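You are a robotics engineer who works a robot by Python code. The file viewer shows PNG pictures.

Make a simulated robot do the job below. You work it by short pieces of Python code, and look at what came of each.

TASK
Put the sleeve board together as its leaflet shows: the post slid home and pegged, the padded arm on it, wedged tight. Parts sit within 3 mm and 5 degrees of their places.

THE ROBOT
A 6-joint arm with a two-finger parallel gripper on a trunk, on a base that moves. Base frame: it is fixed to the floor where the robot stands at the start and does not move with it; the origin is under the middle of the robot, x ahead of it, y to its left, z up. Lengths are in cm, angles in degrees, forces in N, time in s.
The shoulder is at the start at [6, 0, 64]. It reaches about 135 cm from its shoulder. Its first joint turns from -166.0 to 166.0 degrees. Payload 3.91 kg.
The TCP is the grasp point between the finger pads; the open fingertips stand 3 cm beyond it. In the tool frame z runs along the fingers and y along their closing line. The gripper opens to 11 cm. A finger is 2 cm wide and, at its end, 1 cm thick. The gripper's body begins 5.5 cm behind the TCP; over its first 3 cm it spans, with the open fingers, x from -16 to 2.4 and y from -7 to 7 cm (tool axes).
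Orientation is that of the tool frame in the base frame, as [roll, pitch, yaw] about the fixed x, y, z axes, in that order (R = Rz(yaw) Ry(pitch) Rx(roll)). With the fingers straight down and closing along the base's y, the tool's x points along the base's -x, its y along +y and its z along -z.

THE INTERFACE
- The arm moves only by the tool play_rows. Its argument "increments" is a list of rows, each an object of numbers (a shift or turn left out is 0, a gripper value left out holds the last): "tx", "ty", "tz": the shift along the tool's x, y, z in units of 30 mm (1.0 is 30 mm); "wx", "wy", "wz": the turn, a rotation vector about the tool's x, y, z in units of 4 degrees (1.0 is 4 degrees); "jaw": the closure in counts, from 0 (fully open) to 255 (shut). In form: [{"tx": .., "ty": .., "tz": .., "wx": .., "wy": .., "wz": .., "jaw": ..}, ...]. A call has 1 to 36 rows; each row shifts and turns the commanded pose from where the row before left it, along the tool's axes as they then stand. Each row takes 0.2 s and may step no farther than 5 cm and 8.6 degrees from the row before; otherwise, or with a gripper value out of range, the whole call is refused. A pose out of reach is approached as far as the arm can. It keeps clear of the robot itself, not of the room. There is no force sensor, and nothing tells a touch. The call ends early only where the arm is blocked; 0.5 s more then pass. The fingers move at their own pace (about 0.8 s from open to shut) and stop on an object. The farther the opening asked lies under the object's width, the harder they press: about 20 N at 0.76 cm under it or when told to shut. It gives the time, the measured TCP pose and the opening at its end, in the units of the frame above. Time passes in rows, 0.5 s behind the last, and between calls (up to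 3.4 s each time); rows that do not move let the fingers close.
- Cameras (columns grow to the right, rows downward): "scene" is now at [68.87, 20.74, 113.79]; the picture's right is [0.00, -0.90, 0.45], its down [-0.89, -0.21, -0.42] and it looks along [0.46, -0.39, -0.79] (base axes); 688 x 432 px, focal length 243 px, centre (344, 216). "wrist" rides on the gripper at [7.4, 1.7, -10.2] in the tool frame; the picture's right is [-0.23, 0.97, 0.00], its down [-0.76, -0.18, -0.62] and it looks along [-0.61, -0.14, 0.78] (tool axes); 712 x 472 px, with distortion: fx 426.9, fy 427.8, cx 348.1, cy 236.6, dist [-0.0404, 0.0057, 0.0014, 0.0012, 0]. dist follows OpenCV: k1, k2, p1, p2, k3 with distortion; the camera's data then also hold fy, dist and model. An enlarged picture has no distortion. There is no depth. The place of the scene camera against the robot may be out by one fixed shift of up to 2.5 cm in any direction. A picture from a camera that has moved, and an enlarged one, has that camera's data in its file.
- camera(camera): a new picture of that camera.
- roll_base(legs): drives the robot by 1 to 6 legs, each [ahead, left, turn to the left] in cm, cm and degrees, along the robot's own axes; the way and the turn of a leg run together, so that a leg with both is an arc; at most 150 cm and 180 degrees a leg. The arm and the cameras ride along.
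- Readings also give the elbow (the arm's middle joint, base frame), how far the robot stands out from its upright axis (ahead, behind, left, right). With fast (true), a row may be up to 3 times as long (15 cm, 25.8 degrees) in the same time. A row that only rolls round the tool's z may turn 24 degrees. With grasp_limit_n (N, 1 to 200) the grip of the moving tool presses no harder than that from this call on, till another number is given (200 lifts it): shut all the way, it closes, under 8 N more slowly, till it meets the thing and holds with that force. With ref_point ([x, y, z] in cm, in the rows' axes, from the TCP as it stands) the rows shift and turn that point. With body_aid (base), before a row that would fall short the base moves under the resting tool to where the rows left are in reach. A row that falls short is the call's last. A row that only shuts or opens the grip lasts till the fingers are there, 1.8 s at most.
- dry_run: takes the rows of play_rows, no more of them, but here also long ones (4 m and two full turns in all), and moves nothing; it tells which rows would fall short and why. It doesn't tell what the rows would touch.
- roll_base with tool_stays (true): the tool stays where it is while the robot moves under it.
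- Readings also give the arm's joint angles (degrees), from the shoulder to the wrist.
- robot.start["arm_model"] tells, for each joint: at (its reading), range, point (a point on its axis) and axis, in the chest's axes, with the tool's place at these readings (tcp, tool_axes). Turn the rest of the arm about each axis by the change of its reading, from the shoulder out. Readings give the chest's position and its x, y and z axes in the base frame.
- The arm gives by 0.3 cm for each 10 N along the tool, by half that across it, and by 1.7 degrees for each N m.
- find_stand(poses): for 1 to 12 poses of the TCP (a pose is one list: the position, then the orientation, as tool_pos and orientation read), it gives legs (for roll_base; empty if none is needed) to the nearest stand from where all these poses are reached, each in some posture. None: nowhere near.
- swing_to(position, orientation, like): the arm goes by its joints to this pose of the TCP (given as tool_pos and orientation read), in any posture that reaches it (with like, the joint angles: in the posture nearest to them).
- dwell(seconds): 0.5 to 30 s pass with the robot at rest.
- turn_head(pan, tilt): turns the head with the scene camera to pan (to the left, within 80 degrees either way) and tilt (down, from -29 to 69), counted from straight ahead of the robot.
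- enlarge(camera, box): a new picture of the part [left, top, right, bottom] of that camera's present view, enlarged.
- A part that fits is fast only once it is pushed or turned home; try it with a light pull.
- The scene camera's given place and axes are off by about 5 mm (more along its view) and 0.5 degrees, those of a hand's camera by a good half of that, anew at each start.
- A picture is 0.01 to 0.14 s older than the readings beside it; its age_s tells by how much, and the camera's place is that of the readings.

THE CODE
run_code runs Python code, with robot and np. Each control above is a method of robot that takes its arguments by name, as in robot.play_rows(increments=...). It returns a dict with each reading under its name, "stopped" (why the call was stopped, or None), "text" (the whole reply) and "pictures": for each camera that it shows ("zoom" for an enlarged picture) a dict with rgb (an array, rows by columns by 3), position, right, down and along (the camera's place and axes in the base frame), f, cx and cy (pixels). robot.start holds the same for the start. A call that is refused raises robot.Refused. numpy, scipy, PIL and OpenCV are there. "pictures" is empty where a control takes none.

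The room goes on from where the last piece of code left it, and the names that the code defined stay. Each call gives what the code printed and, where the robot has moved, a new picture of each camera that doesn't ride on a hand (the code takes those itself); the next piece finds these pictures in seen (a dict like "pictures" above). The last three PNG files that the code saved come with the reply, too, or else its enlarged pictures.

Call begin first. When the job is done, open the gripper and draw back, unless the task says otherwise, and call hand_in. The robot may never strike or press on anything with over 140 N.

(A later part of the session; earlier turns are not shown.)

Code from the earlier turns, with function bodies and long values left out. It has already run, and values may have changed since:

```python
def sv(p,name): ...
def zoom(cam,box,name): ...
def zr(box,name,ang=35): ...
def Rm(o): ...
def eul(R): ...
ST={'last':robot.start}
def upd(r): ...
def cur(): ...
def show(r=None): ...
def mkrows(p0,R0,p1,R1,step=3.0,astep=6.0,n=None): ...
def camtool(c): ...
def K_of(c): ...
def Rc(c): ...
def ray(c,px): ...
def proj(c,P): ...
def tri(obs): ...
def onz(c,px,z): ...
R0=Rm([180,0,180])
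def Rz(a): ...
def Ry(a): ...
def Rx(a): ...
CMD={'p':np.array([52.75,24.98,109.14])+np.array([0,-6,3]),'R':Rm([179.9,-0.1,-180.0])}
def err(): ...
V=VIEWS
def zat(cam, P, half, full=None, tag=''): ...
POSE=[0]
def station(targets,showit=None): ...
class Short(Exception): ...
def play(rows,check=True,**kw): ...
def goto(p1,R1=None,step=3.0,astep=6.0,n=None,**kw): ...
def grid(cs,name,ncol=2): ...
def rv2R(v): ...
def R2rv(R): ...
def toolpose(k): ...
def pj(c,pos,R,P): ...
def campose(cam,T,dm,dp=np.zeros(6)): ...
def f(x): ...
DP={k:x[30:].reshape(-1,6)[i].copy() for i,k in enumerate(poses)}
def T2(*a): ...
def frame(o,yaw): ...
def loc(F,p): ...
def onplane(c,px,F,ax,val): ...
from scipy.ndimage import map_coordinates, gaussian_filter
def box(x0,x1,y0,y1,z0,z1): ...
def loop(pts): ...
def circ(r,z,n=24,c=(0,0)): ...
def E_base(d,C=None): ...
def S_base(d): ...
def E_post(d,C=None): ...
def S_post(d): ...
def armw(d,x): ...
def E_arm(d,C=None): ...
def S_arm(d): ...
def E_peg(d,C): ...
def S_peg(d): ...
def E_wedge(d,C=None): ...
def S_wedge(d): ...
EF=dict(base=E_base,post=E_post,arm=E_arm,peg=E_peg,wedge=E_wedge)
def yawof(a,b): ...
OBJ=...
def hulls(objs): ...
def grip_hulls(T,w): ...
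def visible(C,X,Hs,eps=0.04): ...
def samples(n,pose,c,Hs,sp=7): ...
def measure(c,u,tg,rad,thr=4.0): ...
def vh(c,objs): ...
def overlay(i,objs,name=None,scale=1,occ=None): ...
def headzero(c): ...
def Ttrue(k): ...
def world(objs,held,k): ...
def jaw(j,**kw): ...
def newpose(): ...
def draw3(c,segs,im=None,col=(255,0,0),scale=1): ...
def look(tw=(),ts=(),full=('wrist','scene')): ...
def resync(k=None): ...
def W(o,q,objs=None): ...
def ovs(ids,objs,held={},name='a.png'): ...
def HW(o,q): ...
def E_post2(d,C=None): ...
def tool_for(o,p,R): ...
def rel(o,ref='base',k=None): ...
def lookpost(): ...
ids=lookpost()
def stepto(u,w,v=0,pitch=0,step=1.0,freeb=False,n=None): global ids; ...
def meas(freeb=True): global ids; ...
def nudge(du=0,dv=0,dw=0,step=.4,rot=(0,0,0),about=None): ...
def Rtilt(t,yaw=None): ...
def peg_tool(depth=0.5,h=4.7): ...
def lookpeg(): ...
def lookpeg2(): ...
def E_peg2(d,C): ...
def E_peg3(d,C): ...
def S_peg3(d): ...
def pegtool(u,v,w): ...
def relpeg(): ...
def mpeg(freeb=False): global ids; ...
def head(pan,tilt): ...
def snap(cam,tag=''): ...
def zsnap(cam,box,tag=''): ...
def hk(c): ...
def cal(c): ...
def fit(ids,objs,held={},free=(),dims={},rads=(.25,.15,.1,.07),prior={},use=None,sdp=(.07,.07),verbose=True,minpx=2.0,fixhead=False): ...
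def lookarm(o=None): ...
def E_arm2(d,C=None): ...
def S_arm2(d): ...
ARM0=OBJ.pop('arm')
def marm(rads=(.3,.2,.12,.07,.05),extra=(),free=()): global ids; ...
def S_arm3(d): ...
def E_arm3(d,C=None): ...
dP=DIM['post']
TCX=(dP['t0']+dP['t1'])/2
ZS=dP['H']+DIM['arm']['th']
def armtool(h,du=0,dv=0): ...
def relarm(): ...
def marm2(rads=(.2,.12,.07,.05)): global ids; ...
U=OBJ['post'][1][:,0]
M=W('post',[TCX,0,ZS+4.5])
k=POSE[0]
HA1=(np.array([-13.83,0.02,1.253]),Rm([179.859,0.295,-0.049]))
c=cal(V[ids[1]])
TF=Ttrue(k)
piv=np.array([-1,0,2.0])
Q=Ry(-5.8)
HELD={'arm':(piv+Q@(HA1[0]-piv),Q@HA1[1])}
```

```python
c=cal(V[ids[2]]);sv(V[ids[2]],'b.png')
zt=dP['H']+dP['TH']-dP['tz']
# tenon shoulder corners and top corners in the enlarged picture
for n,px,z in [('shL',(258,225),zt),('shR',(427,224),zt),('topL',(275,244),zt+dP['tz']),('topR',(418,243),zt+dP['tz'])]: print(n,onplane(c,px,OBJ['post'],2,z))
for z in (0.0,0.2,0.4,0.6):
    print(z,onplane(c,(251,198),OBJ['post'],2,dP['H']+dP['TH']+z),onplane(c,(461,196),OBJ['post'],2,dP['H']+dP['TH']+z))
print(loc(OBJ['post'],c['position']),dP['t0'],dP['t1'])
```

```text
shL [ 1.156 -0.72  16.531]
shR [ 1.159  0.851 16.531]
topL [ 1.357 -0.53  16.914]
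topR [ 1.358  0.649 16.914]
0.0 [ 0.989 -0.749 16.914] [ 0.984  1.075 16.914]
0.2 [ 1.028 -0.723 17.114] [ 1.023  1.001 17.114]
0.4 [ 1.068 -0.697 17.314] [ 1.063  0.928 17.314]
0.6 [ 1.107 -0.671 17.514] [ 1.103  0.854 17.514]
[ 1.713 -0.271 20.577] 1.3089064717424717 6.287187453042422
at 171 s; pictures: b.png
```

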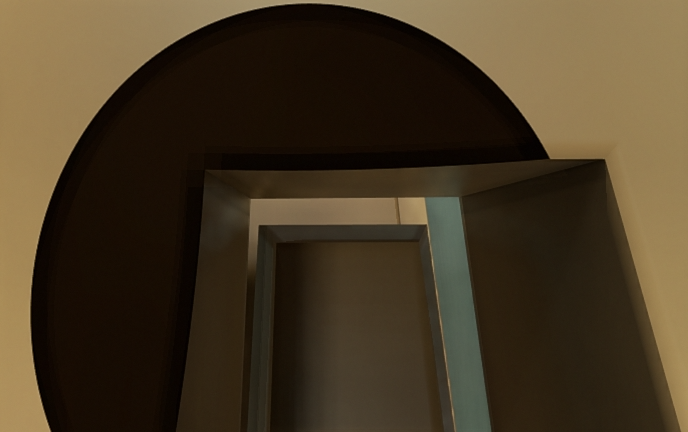

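```python
nudge(0.1,0,1.3,step=.3);show()
def E_arm4(d,C=None):
    E=E_arm3(d)
    if C is not None and 0<C[2]<2.6: E=list(E); E[:4]=[((-1,0,30),(-1.01,0,30))]*4   # top of the mortise lies in the camera's near limit
    return E
EF['arm']=E_arm4
piv=np.array([-2.3,0,2.0]);Q=Ry(-6.8)
HELD={'arm':(piv+Q@(HA1[0]-piv),Q@HA1[1])}
ids=look([],[(HW('arm',[-2,0,-1.5]),2.5)])
k=POSE[0]
fit(ids[:1],OBJ,HELD,free=['arm'],use=['arm'],prior=dict(arm=[.02,.03,.3,.1,1,.1]),rads=(.2,.12,.07),fixhead=True)
grid([overlay(i,world(OBJ,HELD,k)) for i in ids],'a.png')
```

```text
t 171.8 pos [70.64, 3.5, 101.81] ori [-179.5, 0.1, 77.3] w 8.48 J [-3.1, 4.8, 0.0, 90.2, 0.0, 85.3, 105.8] stop None
arm n 41 mad mm 0.04 [-13.66    0.024  -0.199] [179.868  -6.426  -0.091] sd [0.02  0.018 0.097 0.1   0.337 0.067]
at 172 s; pictures: scene, a.png
```

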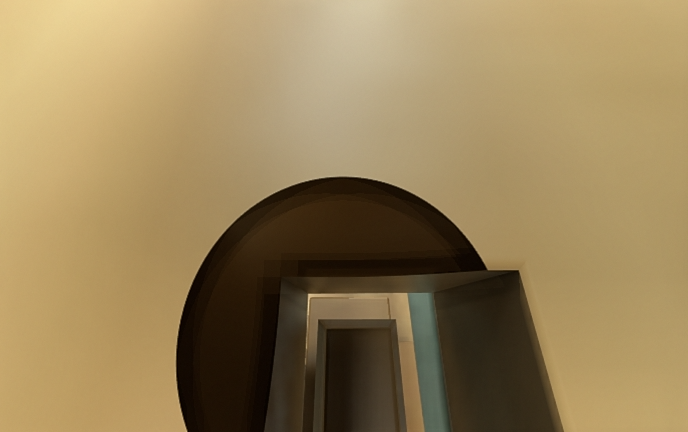

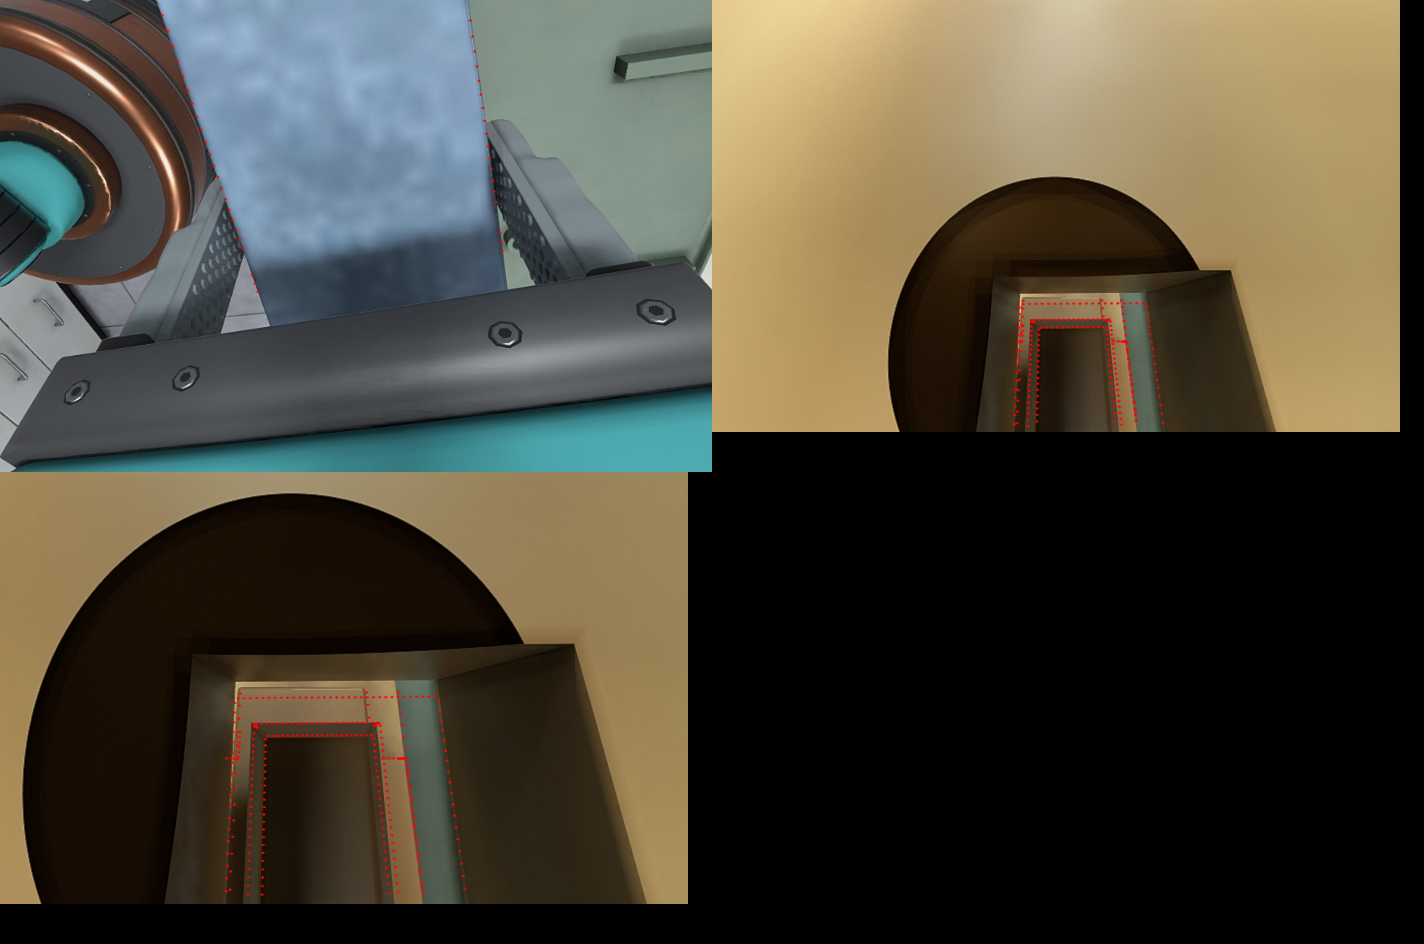

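```python
q,Q=HELD['arm'];HELD={'arm':(q+[-.13,0,0],Q)}
fit(ids,OBJ,HELD,free=['arm'],prior=dict(arm=[.1,.05,.1,.1,.5,.1]),rads=(.07,.05,.04),fixhead=True,sdp=(.1,.07));print(DP[POSE[0]],relarm());resync()
def marm2(rads=(.08,.05,.04),pr=[.03,.03,.05,.1,.2,.1]):
    global ids
    ids=look([],[(HW('arm',[-2,0,-1.5]),2.2)])
    fit(ids,OBJ,HELD,free=['arm'],prior=dict(arm=pr),rads=rads,fixhead=True,sdp=(.1,.07));print('DP',DP[POSE[0]],'REL',relarm())
goto(*armtool(dP['TH']+0.9),step=.5,astep=1.5);show();marm2()
ovs(ids[1:],OBJ,HELD)
```

```text
arm n 145 mad mm 0.02 [-13.785   0.024  -0.236] [179.876  -6.406  -0.083] sd [0.005 0.004 0.01  0.1   0.069 0.022]
base n 76 mad mm 0.15 [ 66.611 -14.43   81.976] [ 0.107  0.029 77.057] sd 
post n 263 mad mm 0.13 [ 66.78  -13.739  82.018] [ 0.129  0.058 77.455] sd 
[-0.05   0.012 -0.01  -0.071  0.108  0.029] (array([0.113, 0.073, 6.452]), array([ 0.373,  6.559, -0.006]))
resync [-0.102 -0.012 -0.173] [ 0.116  0.487 -0.304]
t 173.2 pos [70.46, 3.32, 102.91] ori [179.7, -6.0, 77.3] w 8.48 J [-1.2, 3.9, 0.0, 90.1, 5.8, 84.1, 103.3] stop None
arm n 142 mad mm 0.02 [-13.79    0.027  -0.271] [179.88   -6.568  -0.088] sd [0.005 0.004 0.01  0.099 0.066 0.022]
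base n 76 mad mm 0.11 [ 66.611 -14.43   81.976] [ 0.107  0.029 77.057] sd 
post n 216 mad mm 0.07 [ 66.78  -13.739  82.018] [ 0.129  0.058 77.455] sd 
DP [-0.003  0.076 -0.103 -0.066 -0.071 -0.026] REL (array([0.041, 0.183, 6.018]), array([-0.608,  0.544, -0.153]))
at 173 s; pictures: scene, a.png
```

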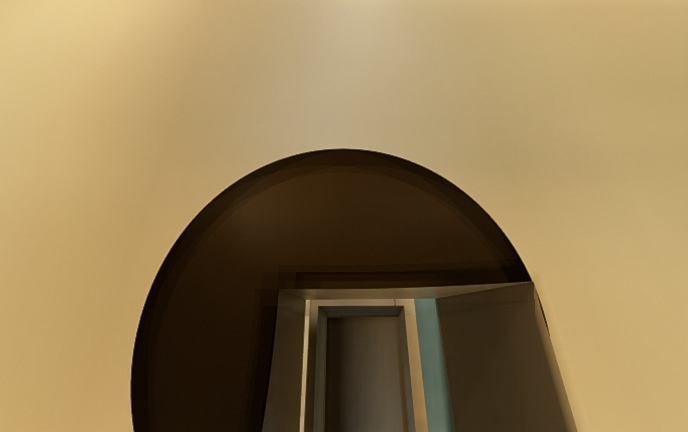

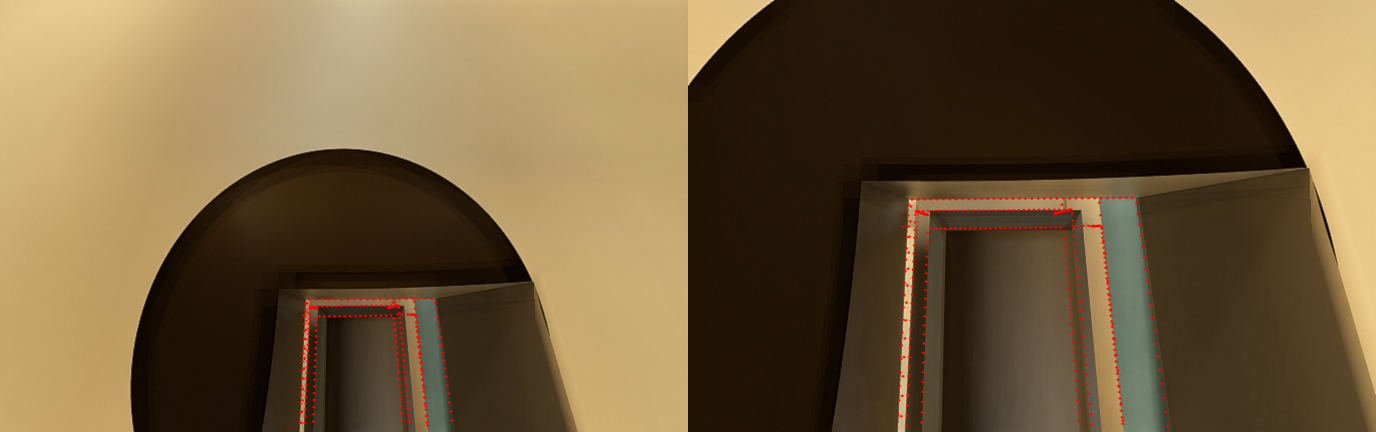

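```python
def coarse(i,o='post',rng=.3,zr=.3):
    k=V[i]['pose'];DP[k]=np.zeros(6);c=cal(V[i]);Wo=world(OBJ,HELD,k);Hs=hulls(Wo)
    ei,t,X,u,tg=samples(o,Wo[o],c,Hs,sp=5)
    hi=X[:,2]>X[:,2].max()-.6;X=X[hi];nr=np.c_[-tg[:,1],tg[:,0]][hi]
    im=gaussian_filter(np.sqrt(c['rgb'].astype(np.float32)/255)*255,(1.2,1.2,0)).mean(2);gy,gx=np.gradient(im)
    Rb=OBJ['post'][1];res=[]
    for a in np.arange(-rng,rng+.001,.02):
        for b in np.arange(-rng,rng+.001,.02):
            for z in np.arange(-zr,zr+.001,.1):
                d=Rb@np.array([a,b,z]);uu=pj(c,c['position']+d,Rc(c),X)-.5
                g=abs(map_coordinates(gx,[uu[:,1],uu[:,0]],order=1)*nr[:,0]+map_coordinates(gy,[uu[:,1],uu[:,0]],order=1)*nr[:,1])
                res.append((np.minimum(g,2.5).mean(),a,b,z))
    res.sort(reverse=True);print('coarse',np.array(res[0]));DP[k][:3]=Rb@np.array(res[0][1:])
def marm2(rads=(.04,.03),pr=[.03,.03,.05,.1,.2,.1],new=True):
    global ids
    if new: ids=look([],[(HW('arm',[-2,0,-1.5]),2.2)])
    fit(ids,OBJ,HELD,free=['arm'],use=['arm'],prior=dict(arm=pr),rads=(.1,.06,.04),fixhead=True,verbose=False)
    coarse(ids[-1])
    fit(ids,OBJ,HELD,use=['post'],rads=rads,fixhead=True,sdp=(.1,.07),verbose=False);print('held',HELD['arm'][0],eul(HELD['arm'][1]),'DP',DP[POSE[0]],'\nREL',relarm())
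marm2(new=False)
ovs(ids[1:],OBJ,HELD)
```

```text
coarse [ 2.465  0.08  -0.1    0.1  ]
held [-13.789   0.028  -0.276] [179.885  -6.601  -0.091] DP [0.103 0.062 0.088 0.067 0.138 0.09 ] 
REL (array([0.052, 0.052, 6.195]), array([-0.371,  0.494, -0.032]))
at 173 s; pictures: a.png
```

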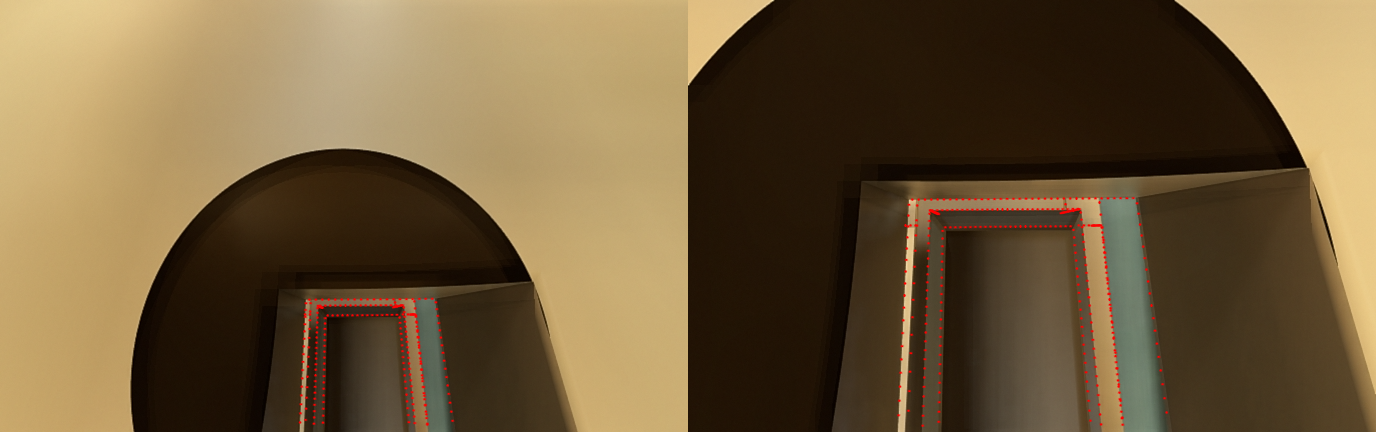

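```python
def armstep(h,gain=1.0,rot=False,tu=0.0,tv=0.0,tp=-0.2):
    q,e=relarm();M=W('post',[TCX,0,ZS+q[2]-1])
    nudge((tu-q[0])*gain,(tv-q[1])*gain,h-q[2],step=.2,rot=(-e[0]*.6,(tp-e[1]),-e[2]*.6) if rot else (0,0,0),about=M);show();marm2()
armstep(5.6,rot=True)
armstep(5.25,gain=.8)
ovs(ids[1:],OBJ,HELD)
```

```text
t 174.2 pos [70.62, 3.29, 102.55] ori [-179.7, -7.1, 77.3] w 8.48 J [-0.7, 4.1, 0.0, 90.3, 7.0, 84.1, 102.8] stop None
coarse [ 2.436  0.04   0.06  -0.2  ]
held [-13.719   0.026  -0.29 ] [179.888  -6.722  -0.091] DP [-0.06   0.041 -0.198  0.076 -0.219 -0.028] 
REL (array([0.041, 0.062, 5.267]), array([-0.133, -0.555, -0.02 ]))
t 174.9 pos [70.83, 3.12, 102.56] ori [-179.7, -7.1, 77.3] w 8.48 J [-0.6, 4.2, 0.0, 90.3, 7.0, 84.0, 102.7] stop None
coarse [ 2.334  0.06  -0.04   0.1  ]
held [-13.691   0.029  -0.268] [179.888  -6.713  -0.108] DP [0.04  0.043 0.054 0.105 0.022 0.021] 
REL (array([ 0.044, -0.159,  5.509]), array([ 0.167, -0.51 ,  0.003]))
at 175 s; pictures: scene, a.png
```

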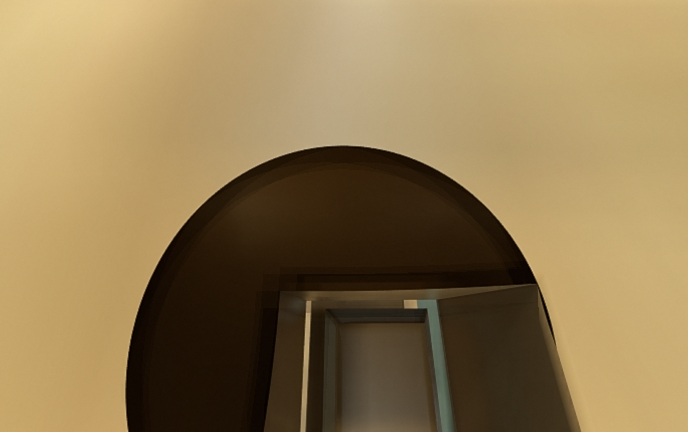

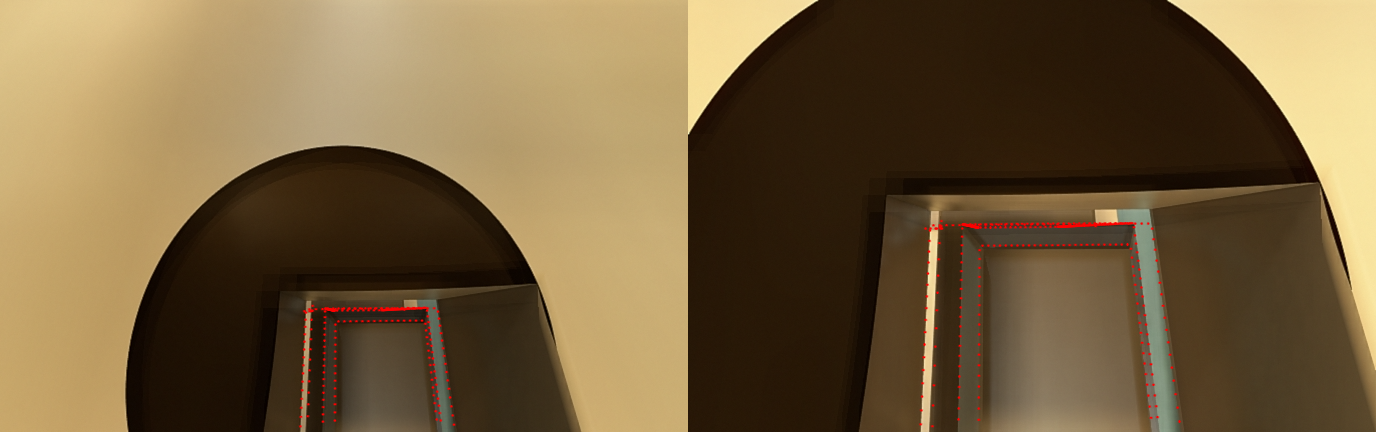

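```python
HA2=(np.array([-13.79,0.028,-0.276]),Rm([179.885,-6.60,-0.091]));HELD={'arm':HA2}
def marm2(rads=(.04,.03),pr=[.02,.02,.05,.1,.2,.1],new=True,ar=(.035,.025)):
    global ids
    if new: ids=look([],[(HW('arm',[-2,0,-1.5]),2.2)])
    fit(ids,OBJ,HELD,free=['arm'],use=['arm'],prior=dict(arm=pr),rads=ar,fixhead=True,verbose=False)
    coarse(ids[-1],zr=.1)
    fit(ids,OBJ,HELD,use=['post'],rads=rads,fixhead=True,sdp=(.1,.07),verbose=False);print('held',HELD['arm'][0],eul(HELD['arm'][1]),'DP',DP[POSE[0]],'\nREL',relarm())
marm2(new=False)
ovs(ids[1:],OBJ,HELD)
```

```text
coarse [ 2.334  0.06  -0.04   0.1  ]
held [-13.791   0.029  -0.283] [179.89   -6.629  -0.099] DP [0.039 0.043 0.048 0.112 0.045 0.028] 
REL (array([-0.058, -0.16 ,  5.505]), array([ 0.193, -0.595,  0.   ]))
at 175 s; pictures: a.png
```

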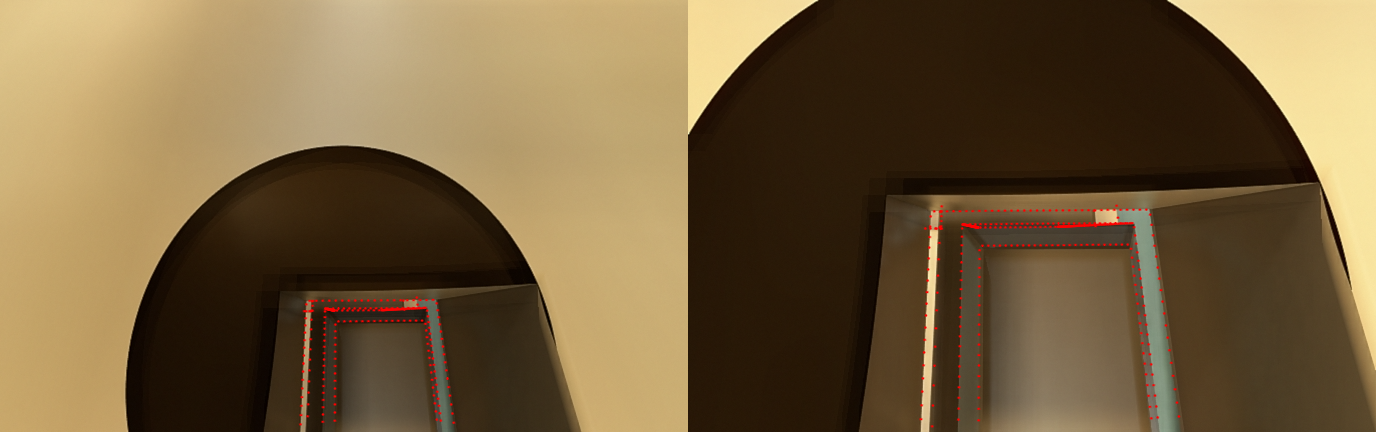

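```python
for it in range(4):
    q,e=relarm()
    if abs(q[0]-.03)<.04 and abs(q[1])<.04: break
    nudge((.03-q[0])*.6,-q[1]*.6,-.05);marm2()
ovs(ids[1:],OBJ,HELD)
```

```text
coarse [2.25 0.02 0.02 0.1 ]
held [-13.793   0.031  -0.281] [179.894  -6.625  -0.101] DP [-0.025  0.019  0.132  0.218  0.037  0.039] 
REL (array([-0.101, -0.07 ,  5.505]), array([ 0.215, -0.756,  0.017]))
coarse [ 2.463 -0.04   0.04   0.1  ]
held [-13.79    0.031  -0.288] [179.9    -6.642  -0.105] DP [-0.056 -0.033  0.086  0.088  0.139  0.059] 
REL (array([ 0.02 , -0.038,  5.547]), array([ 0.273, -0.556,  0.01 ]))
at 176 s; pictures: scene, a.png
```

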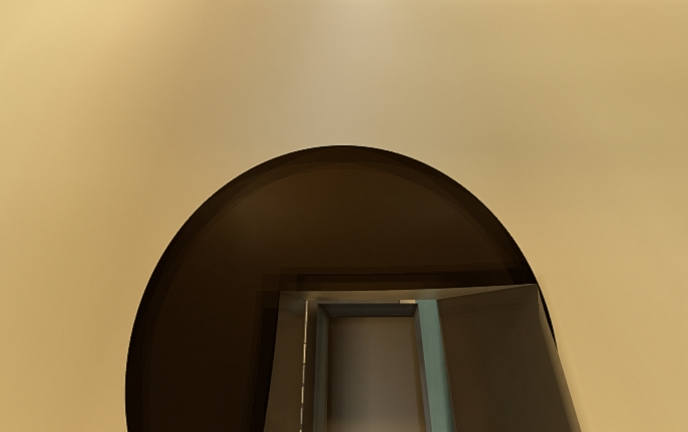

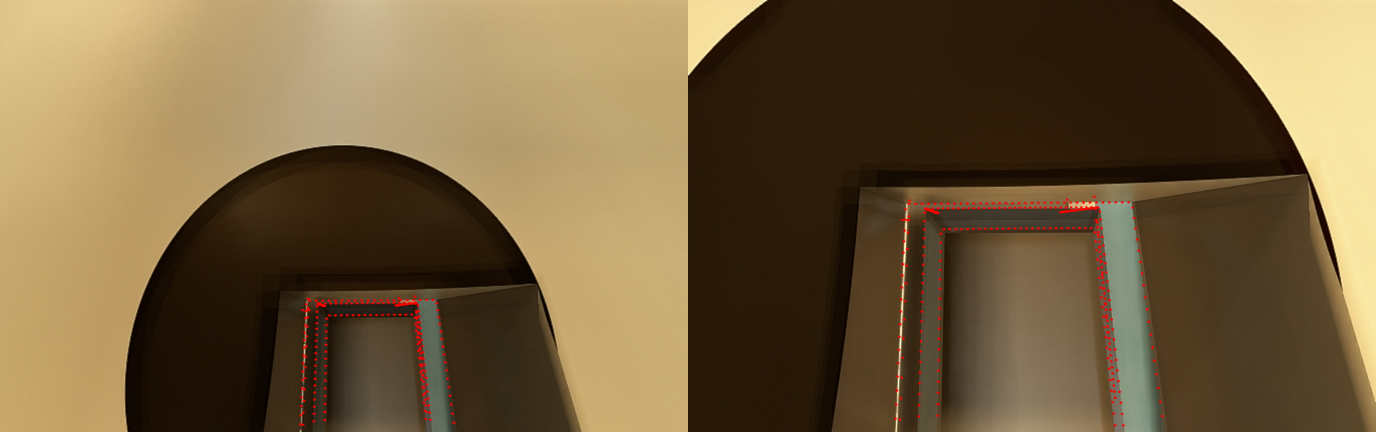

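```python
def down(dz,corr=True):
    q,e=relarm()
    nudge(np.clip((.02-q[0])*.5,-.04,.04)*corr,np.clip(-q[1]*.5,-.04,.04)*corr,-dz,step=.1)
    z0=HELD['arm'][0][2];marm2();print('tool',ST['last']['tool_pos'],'dark',int((V[ids[1]]['rgb'][100:280].mean(2)<60).sum()))
    return abs(HELD['arm'][0][2]-z0)<.06
sh=[]
for it in range(3):
    ok=down(.35);sh.append(overlay(ids[-1],world(OBJ,HELD,POSE[0])))
    if not ok: break
grid(sh,'a.png')
```

```text
coarse [2.336 0.18  0.08  0.1  ]
held [-13.791   0.028  -0.281] [179.907  -6.642  -0.092] DP [-0.031  0.197  0.107 -0.024 -0.064  0.003] 
REL (array([ 0.203, -0.008,  5.124]), array([ 0.096, -0.426, -0.04 ]))
tool [70.78, 3.24, 101.98] dark 37183
coarse [ 2.299  0.16   0.02  -0.1  ]
held [-13.788   0.024  -0.3  ] [179.913  -6.726  -0.077] DP [ 0.032  0.147 -0.06   0.015  0.02   0.012] 
REL (array([0.182, 0.011, 4.584]), array([ 0.054, -0.393, -0.035]))
tool [70.65, 3.35, 101.63] dark 41097
coarse [ 2.346  0.02  -0.06   0.1  ]
held [-13.793   0.026  -0.311] [179.918  -6.781  -0.085] DP [ 0.056 -0.007  0.067 -0.025 -0.162 -0.011] 
REL (array([ 0.045, -0.048,  4.454]), array([-0.09 , -0.319, -0.044]))
tool [70.7, 3.42, 101.37] dark 44131
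at 179 s; pictures: scene, a.png
```

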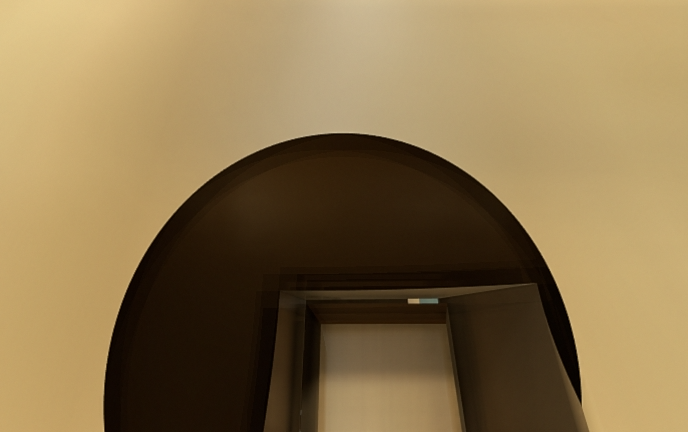

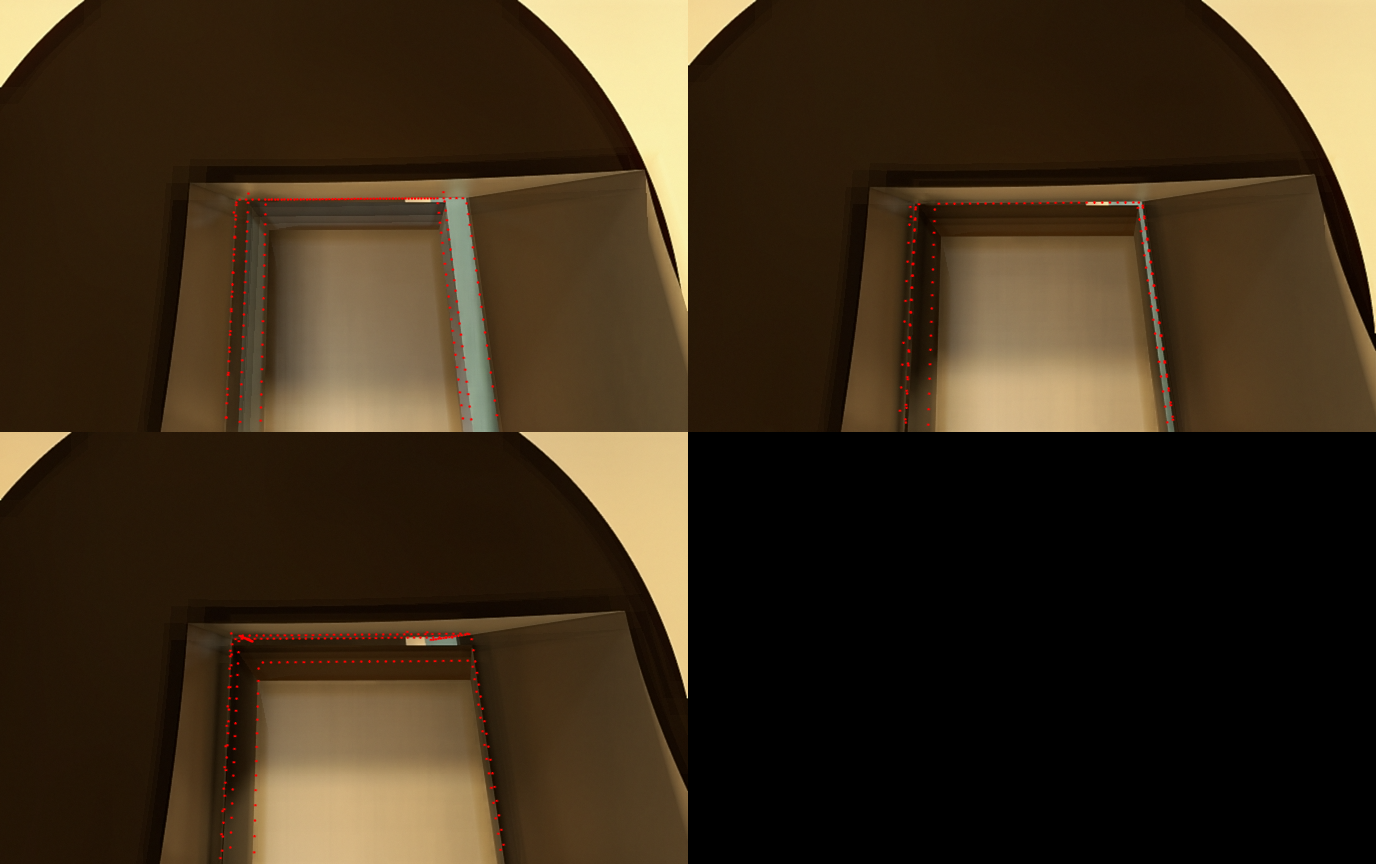

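```python
def peek():
    newpose();s=snap('scene');z=zsnap('scene',[270,265,490,403]);return z,int((s['rgb'][100:280].mean(2)<60).sum())
sh=[]
for du,dz in[(.07,0),(0,.3),(0,.3)]:
    nudge(du,0,-dz,step=.1);z,d=peek();sh.append(z);print(ST['last']['tool_pos'],ST['last']['orientation'],d)
grid(sh,'a.png')
```

```text
[70.71, 3.46, 101.41] [-179.8, -7.0, 77.3] 44261
[70.74, 3.46, 101.0] [-179.8, -6.9, 77.2] 87961
[70.62, 3.35, 100.67] [-179.8, -7.0, 77.3] 92262
at 181 s; pictures: scene, a.png
```

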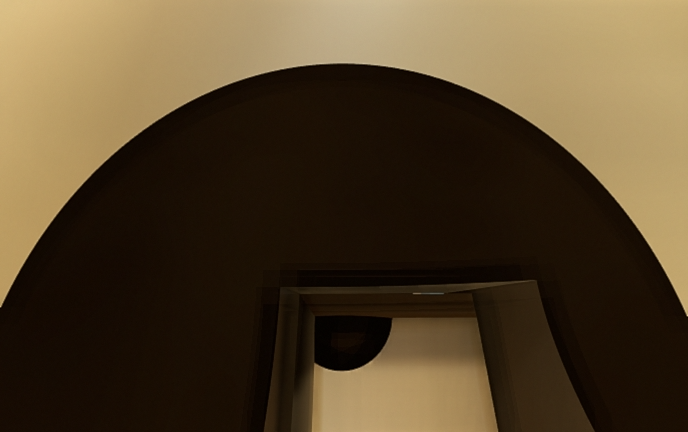

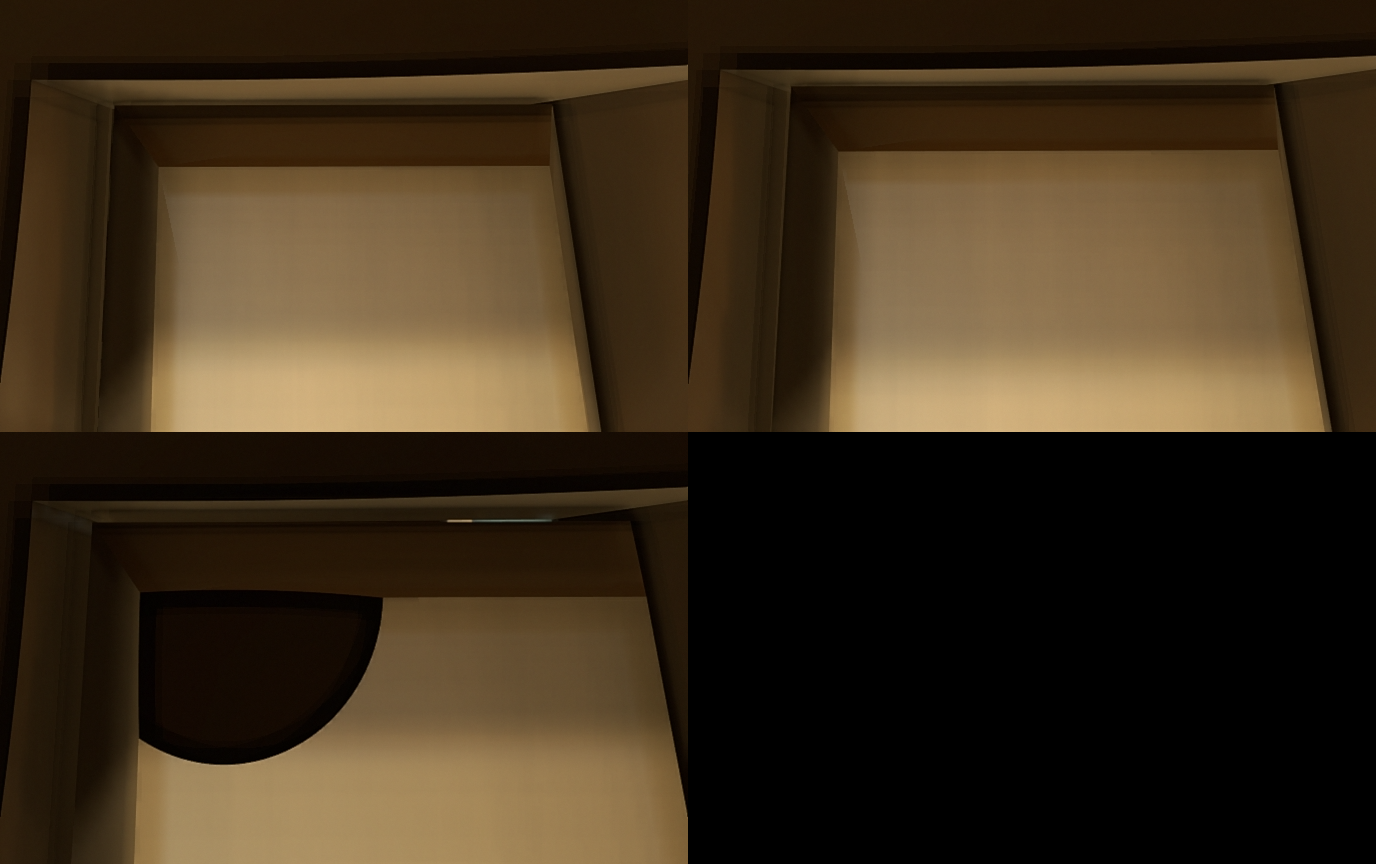

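```python
head(75,-29)
def mw_():
    global ids
    ids=look([(HW('arm',[13,0,0]),8)],[],full=('wrist','scene'))
    fit(ids[:2],OBJ,HELD,free=['arm'],use=['arm'],prior=dict(arm=[.01,.05,.3,.1,1.2,.2]),rads=(.12,.07,.05),fixhead=True,verbose=False)
    print('held',HELD['arm'][0],eul(HELD['arm'][1]),'REL',relarm(),ST['last']['tool_pos'],ST['last']['orientation'])
mw_()
nudge(0,0,0,rot=(0,-.8,0),about=W('post',[TCX,0,ZS+3.0]));mw_()
for it in range(2):
    nudge(0,0,-.5,step=.12);mw_()
ovs(ids,OBJ,HELD)
```

```text
held [-13.792   0.048  -0.657] [179.924  -8.228  -0.165] REL (array([-0.054, -0.055,  4.006]), array([0.067, 1.118, 0.024])) [70.62, 3.35, 100.67] [-179.8, -7.0, 77.3]
held [-13.792   0.062  -0.725] [179.926  -8.484  -0.218] REL (array([ 0.026, -0.06 ,  4.11 ]), array([-0.13 ,  0.501, -0.031])) [70.71, 3.28, 100.97] [-179.9, -7.9, 77.2]
held [-13.792   0.065  -0.877] [179.93   -9.164  -0.229] REL (array([-0.071, -0.098,  3.654]), array([-0.115,  1.1  ,  0.105])) [70.69, 3.31, 100.26] [-179.9, -8.0, 77.3]
held [-13.792   0.069  -1.162] [179.936 -10.409  -0.238] REL (array([-0.049,  0.031,  3.546]), array([-0.195,  2.45 ,  0.293])) [70.58, 3.35, 99.94] [-180.0, -7.9, 77.6]
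at 186 s; pictures: scene, a.png
```

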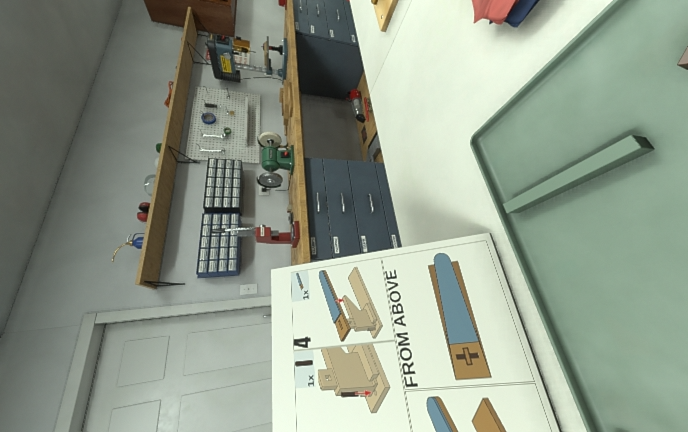

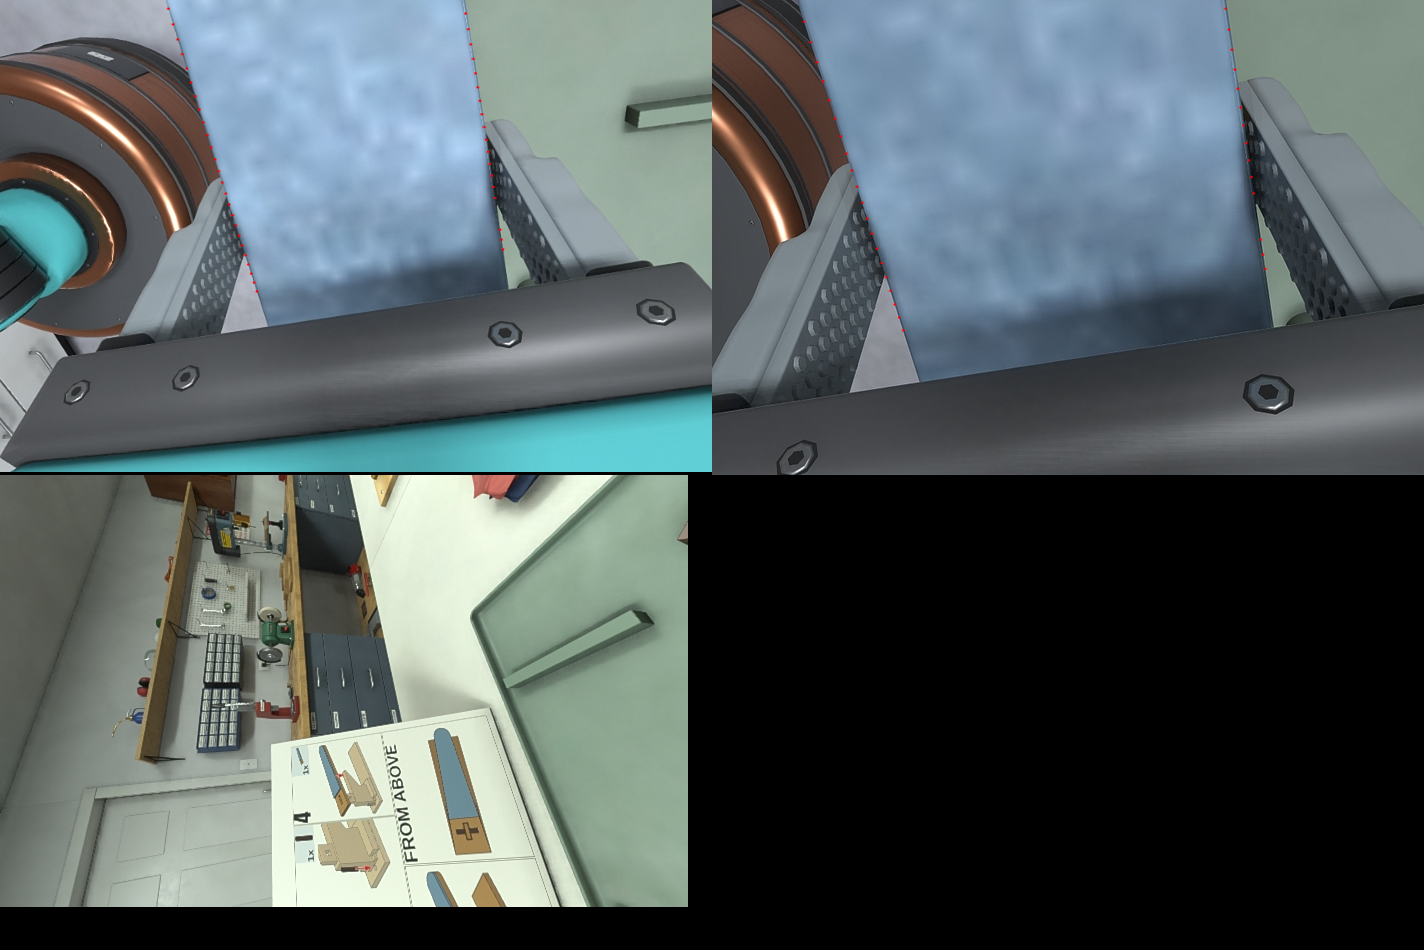

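```python
PIV=np.array([-1.1,0,0.82])
def mw_(pr=True):
    global ids
    ids=look([(HW('arm',[13,0,0]),8)],[],full=('wrist',))
    fit(ids[:2],OBJ,HELD,free=['arm'],use=['arm'],prior=dict(arm=[.01,.05,.3,.1,1.2,.2]),rads=(.12,.07,.05),fixhead=True,verbose=False)
    q,Q=HELD['arm'];a=eul(Q)[1];qq=PIV+Ry(a+6.6)@(HA2[0]-PIV);HELD['arm']=(np.array([qq[0],q[1],q[2]]),Q)
    print('grip pitch %.2f'%a,HELD['arm'][0],'REL',*relarm(),ST['last']['tool_pos'],ST['last']['orientation'])
nudge(-.05,0,.5,step=.15);mw_()
for it in range(2):
    nudge(0,0,-.3,step=.1);mw_()
```

```text
grip pitch -10.65 [-13.681   0.074  -1.224] REL [-0.022  0.065  4.144] [-0.19   2.668  0.236] [70.47, 3.35, 100.4] [-180.0, -8.0, 77.5]
grip pitch -11.99 [-13.631   0.069  -1.483] REL [ 0.053 -0.061  4.057] [-0.082  4.01   0.002] [70.67, 3.38, 100.04] [-179.9, -7.9, 77.2]
grip pitch -13.52 [-13.565   0.068  -1.819] REL [ 0.127 -0.047  3.971] [-0.265  5.516  0.169] [70.62, 3.46, 99.69] [179.9, -7.9, 77.4]
at 189 s; pictures: scene, 572_zoom.png, 577_zoom.png, 582_zoom.png
```

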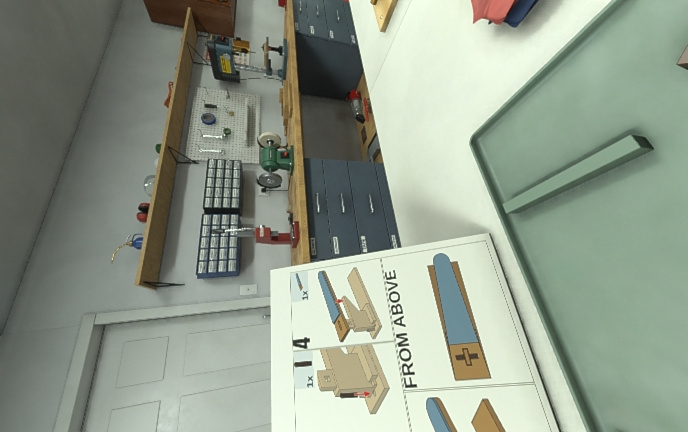

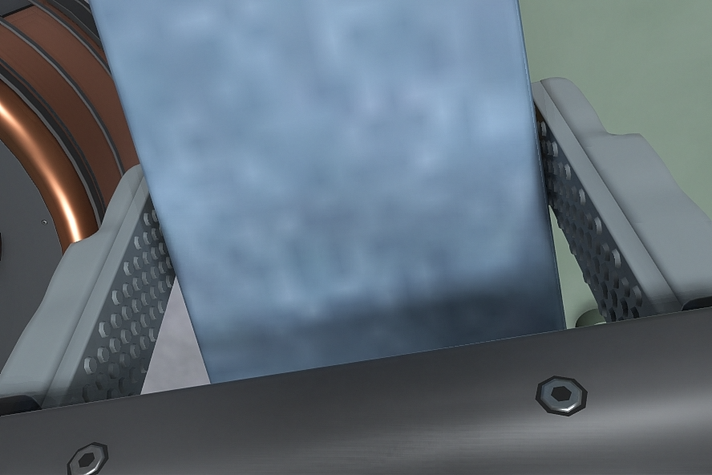

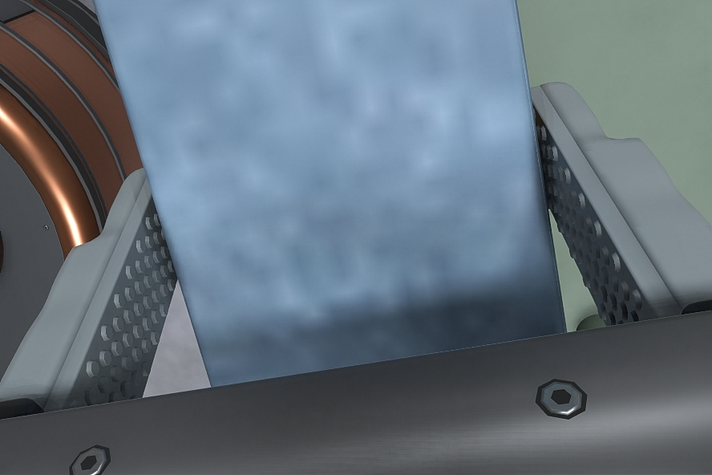

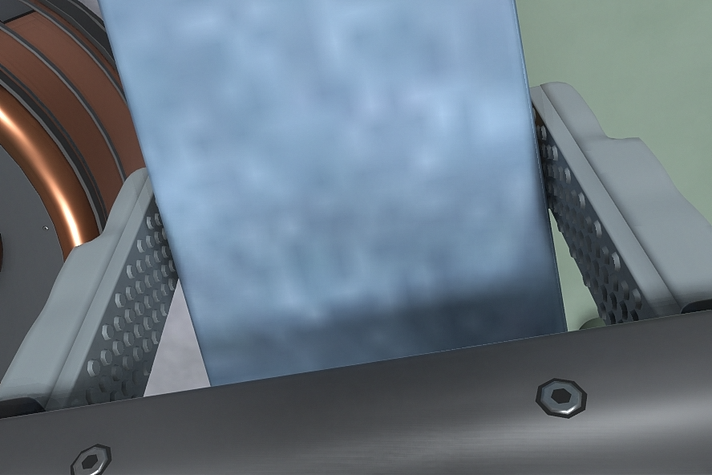

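```python
q,e=relarm()
nudge(0,0,.3,step=.1)
M=W('post',[TCX,0,ZS+q[2]+.3-1.2])
for it in range(3):
    nudge(0,0,0,rot=(0,-2.2,0),about=M,step=.2)
mw_()
def relbot():
    q,e=relarm();return q+Rm(e)@[0,0,-1.4]+[0,0,1.4]
print(relbot())
```

```text
grip pitch -14.24 [-13.532   0.07   -1.977] REL [-0.151  0.051  4.673] [-0.025  0.137  0.244] [70.46, 3.16, 101.65] [-179.8, -14.0, 77.4]
[-0.154  0.05   4.673]
at 193 s; pictures: scene, 594_zoom.png
```

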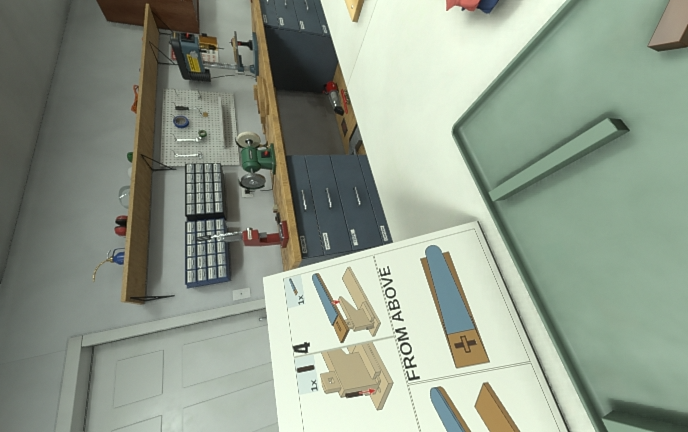

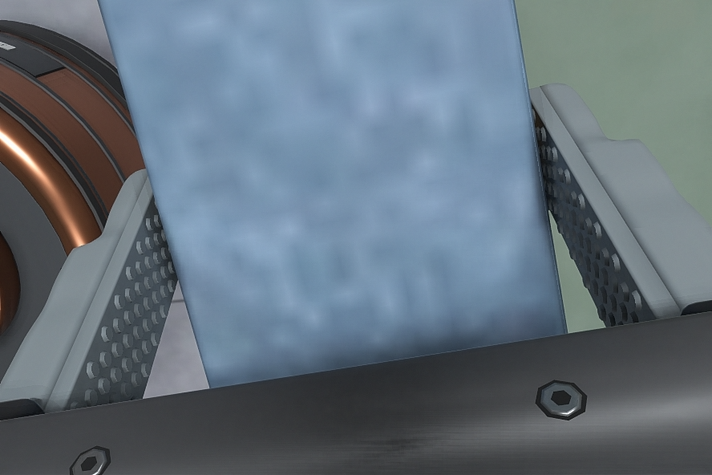

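```python
nudge(.08,-.03,1.0,step=.2);nudge(0,0,4,step=1);mw_()
newpose();snap('wrist');resync()
# mirrored place on the rests
Rrest=Rz(180)@ARM0[1];Rrest=Rz(eul(Rrest)[2]);prest=ARM0[0]+ARM0[1]@[13.8+13.6,0,0];prest[2]=ARM0[0][2]
p1,R1=tool_for('arm',prest+[0,0,22],Rrest);print(p1,eul(R1))
goto(p1,R1,step=1.8)
goto(*tool_for('arm',prest+[0,0,8],Rrest),step=1.8);show();mw_()
grid([V[ids[0]],V[ids[0]+2]],'a.png')
```

```text
grip pitch -14.33 [-13.527   0.072  -1.985] REL [-0.257 -0.075  9.637] [-0.036  0.252  0.264] [70.59, 2.97, 106.6] [-179.8, -14.0, 77.4]
resync [-0.003 -0.136 -0.045] [-0.459 -0.139  0.023]
[ 89.42  -16.332 107.359] [-179.889  -14.334   73.708]
t 201.5 pos [89.61, -16.12, 93.27] ori [180.0, -14.5, 74.1] w 8.48 J [14.4, 25.1, 0.0, 71.9, 14.7, 82.5, 89.6] stop None
grip pitch -14.74 [-13.507   0.029  -2.058] REL [-14.692 -21.997  -3.662] [-0.237  0.164 -3.221] [89.61, -16.12, 93.27] [180.0, -14.5, 74.1]
at 202 s; pictures: scene, a.png
```

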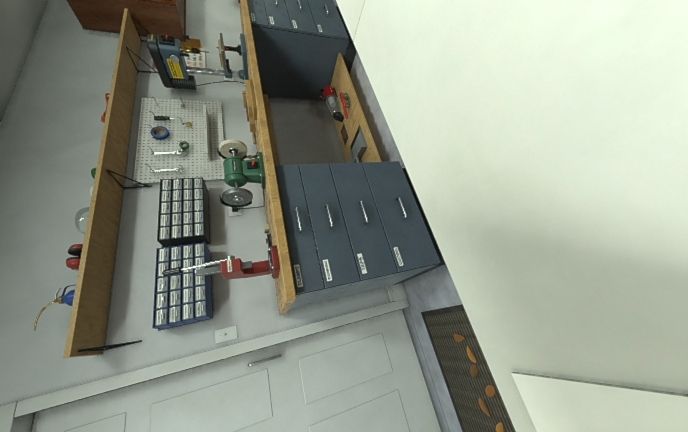

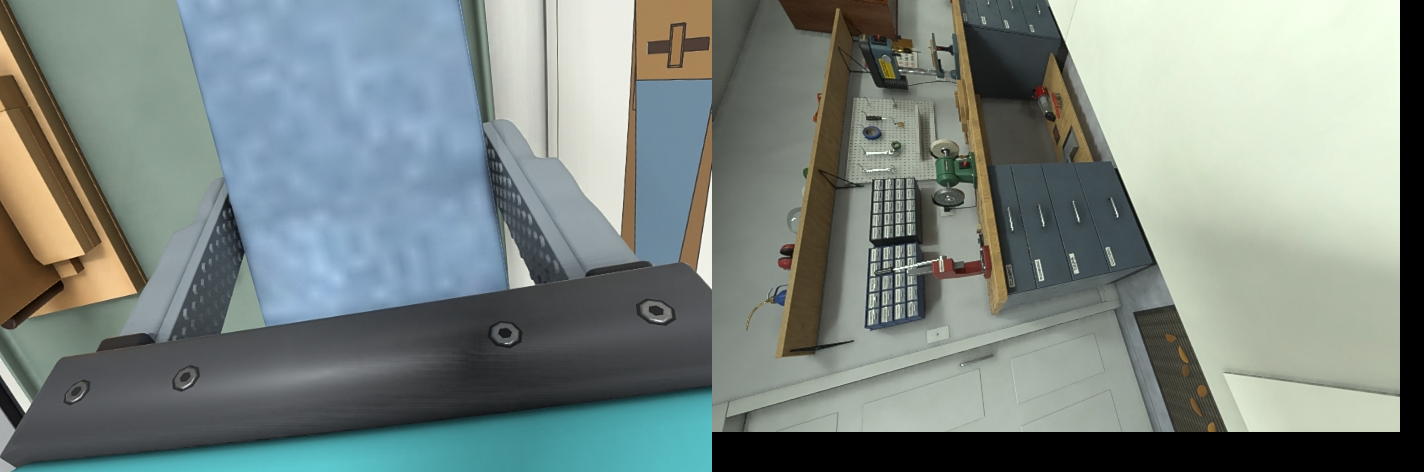

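```python
newpose();snap('wrist');resync()
goto(*tool_for('arm',prest+[0,0,1.5],Rrest),step=1.3)
goto(*tool_for('arm',prest+[0,0,-.1],Rrest),step=.3);show()
jaw(40);jaw(10);show()
HELD={};OBJ['arm']=(prest.copy(),Rrest.copy())
goto(CMD['p']+[0,0,6],step=1);goto(CMD['p']+[-1,0,8],Rz(eul(Rrest)[2]+180)@R0,step=2,astep=3);show()
head(0,-29)
def lookarm(): return look([(W('arm',[3,0,0]),9)],[(W('arm',[-3,0,0]),7)])
j1=lookarm();fit(j1,OBJ,free=['arm'],prior=dict(arm=[.5,.5,.02,.1,.1,1]),rads=(.4,.25,.12,.08,.05));resync()
ovs(j1,OBJ)
```

```text
resync [ 0.179  0.268 -0.053] [ 0.134 -0.188  0.388]
t 204.4 pos [89.32, -16.38, 85.37] ori [180.0, -14.6, 73.6] w 8.48 J [14.7, 25.8, 0.0, 79.1, 15.2, 74.9, 87.7] stop None
t 205.7 pos [89.27, -16.47, 85.18] ori [-179.9, -14.8, 73.7] w 10.59 J [14.7, 25.9, 0.0, 79.1, 15.3, 74.9, 87.7] stop None
t 209.0 pos [88.38, -16.56, 99.19] ori [-179.9, -0.3, 73.7] w 10.59 J [11.4, 24.4, 0.0, 66.1, 0.3, 89.4, 94.9] stop None
base n 100 mad mm 0.11 [ 66.611 -14.43   81.976] [ 0.107  0.029 77.057] sd 
wedge n 171 mad mm 0.16 [ 76.579 -27.599  80.44 ] [   0.617    1.153 -151.589] sd 
post n 17 mad mm 1.20 [ 66.78  -13.739  82.018] [ 0.129  0.058 77.455] sd 
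peg n 15 mad mm 0.60 [ 66.567 -14.31   80.816] [1.427 0.129 0.002] sd 
arm n 717 mad mm 0.12 [ 85.443 -29.394  83.966] [ 0.006  0.036 73.681] sd [0.008 0.012 0.013 0.073 0.083 0.048]
resync [-0.153  0.031  0.063] [ 0.236  0.152 -0.187]
at 211 s; pictures: scene, a.png
```

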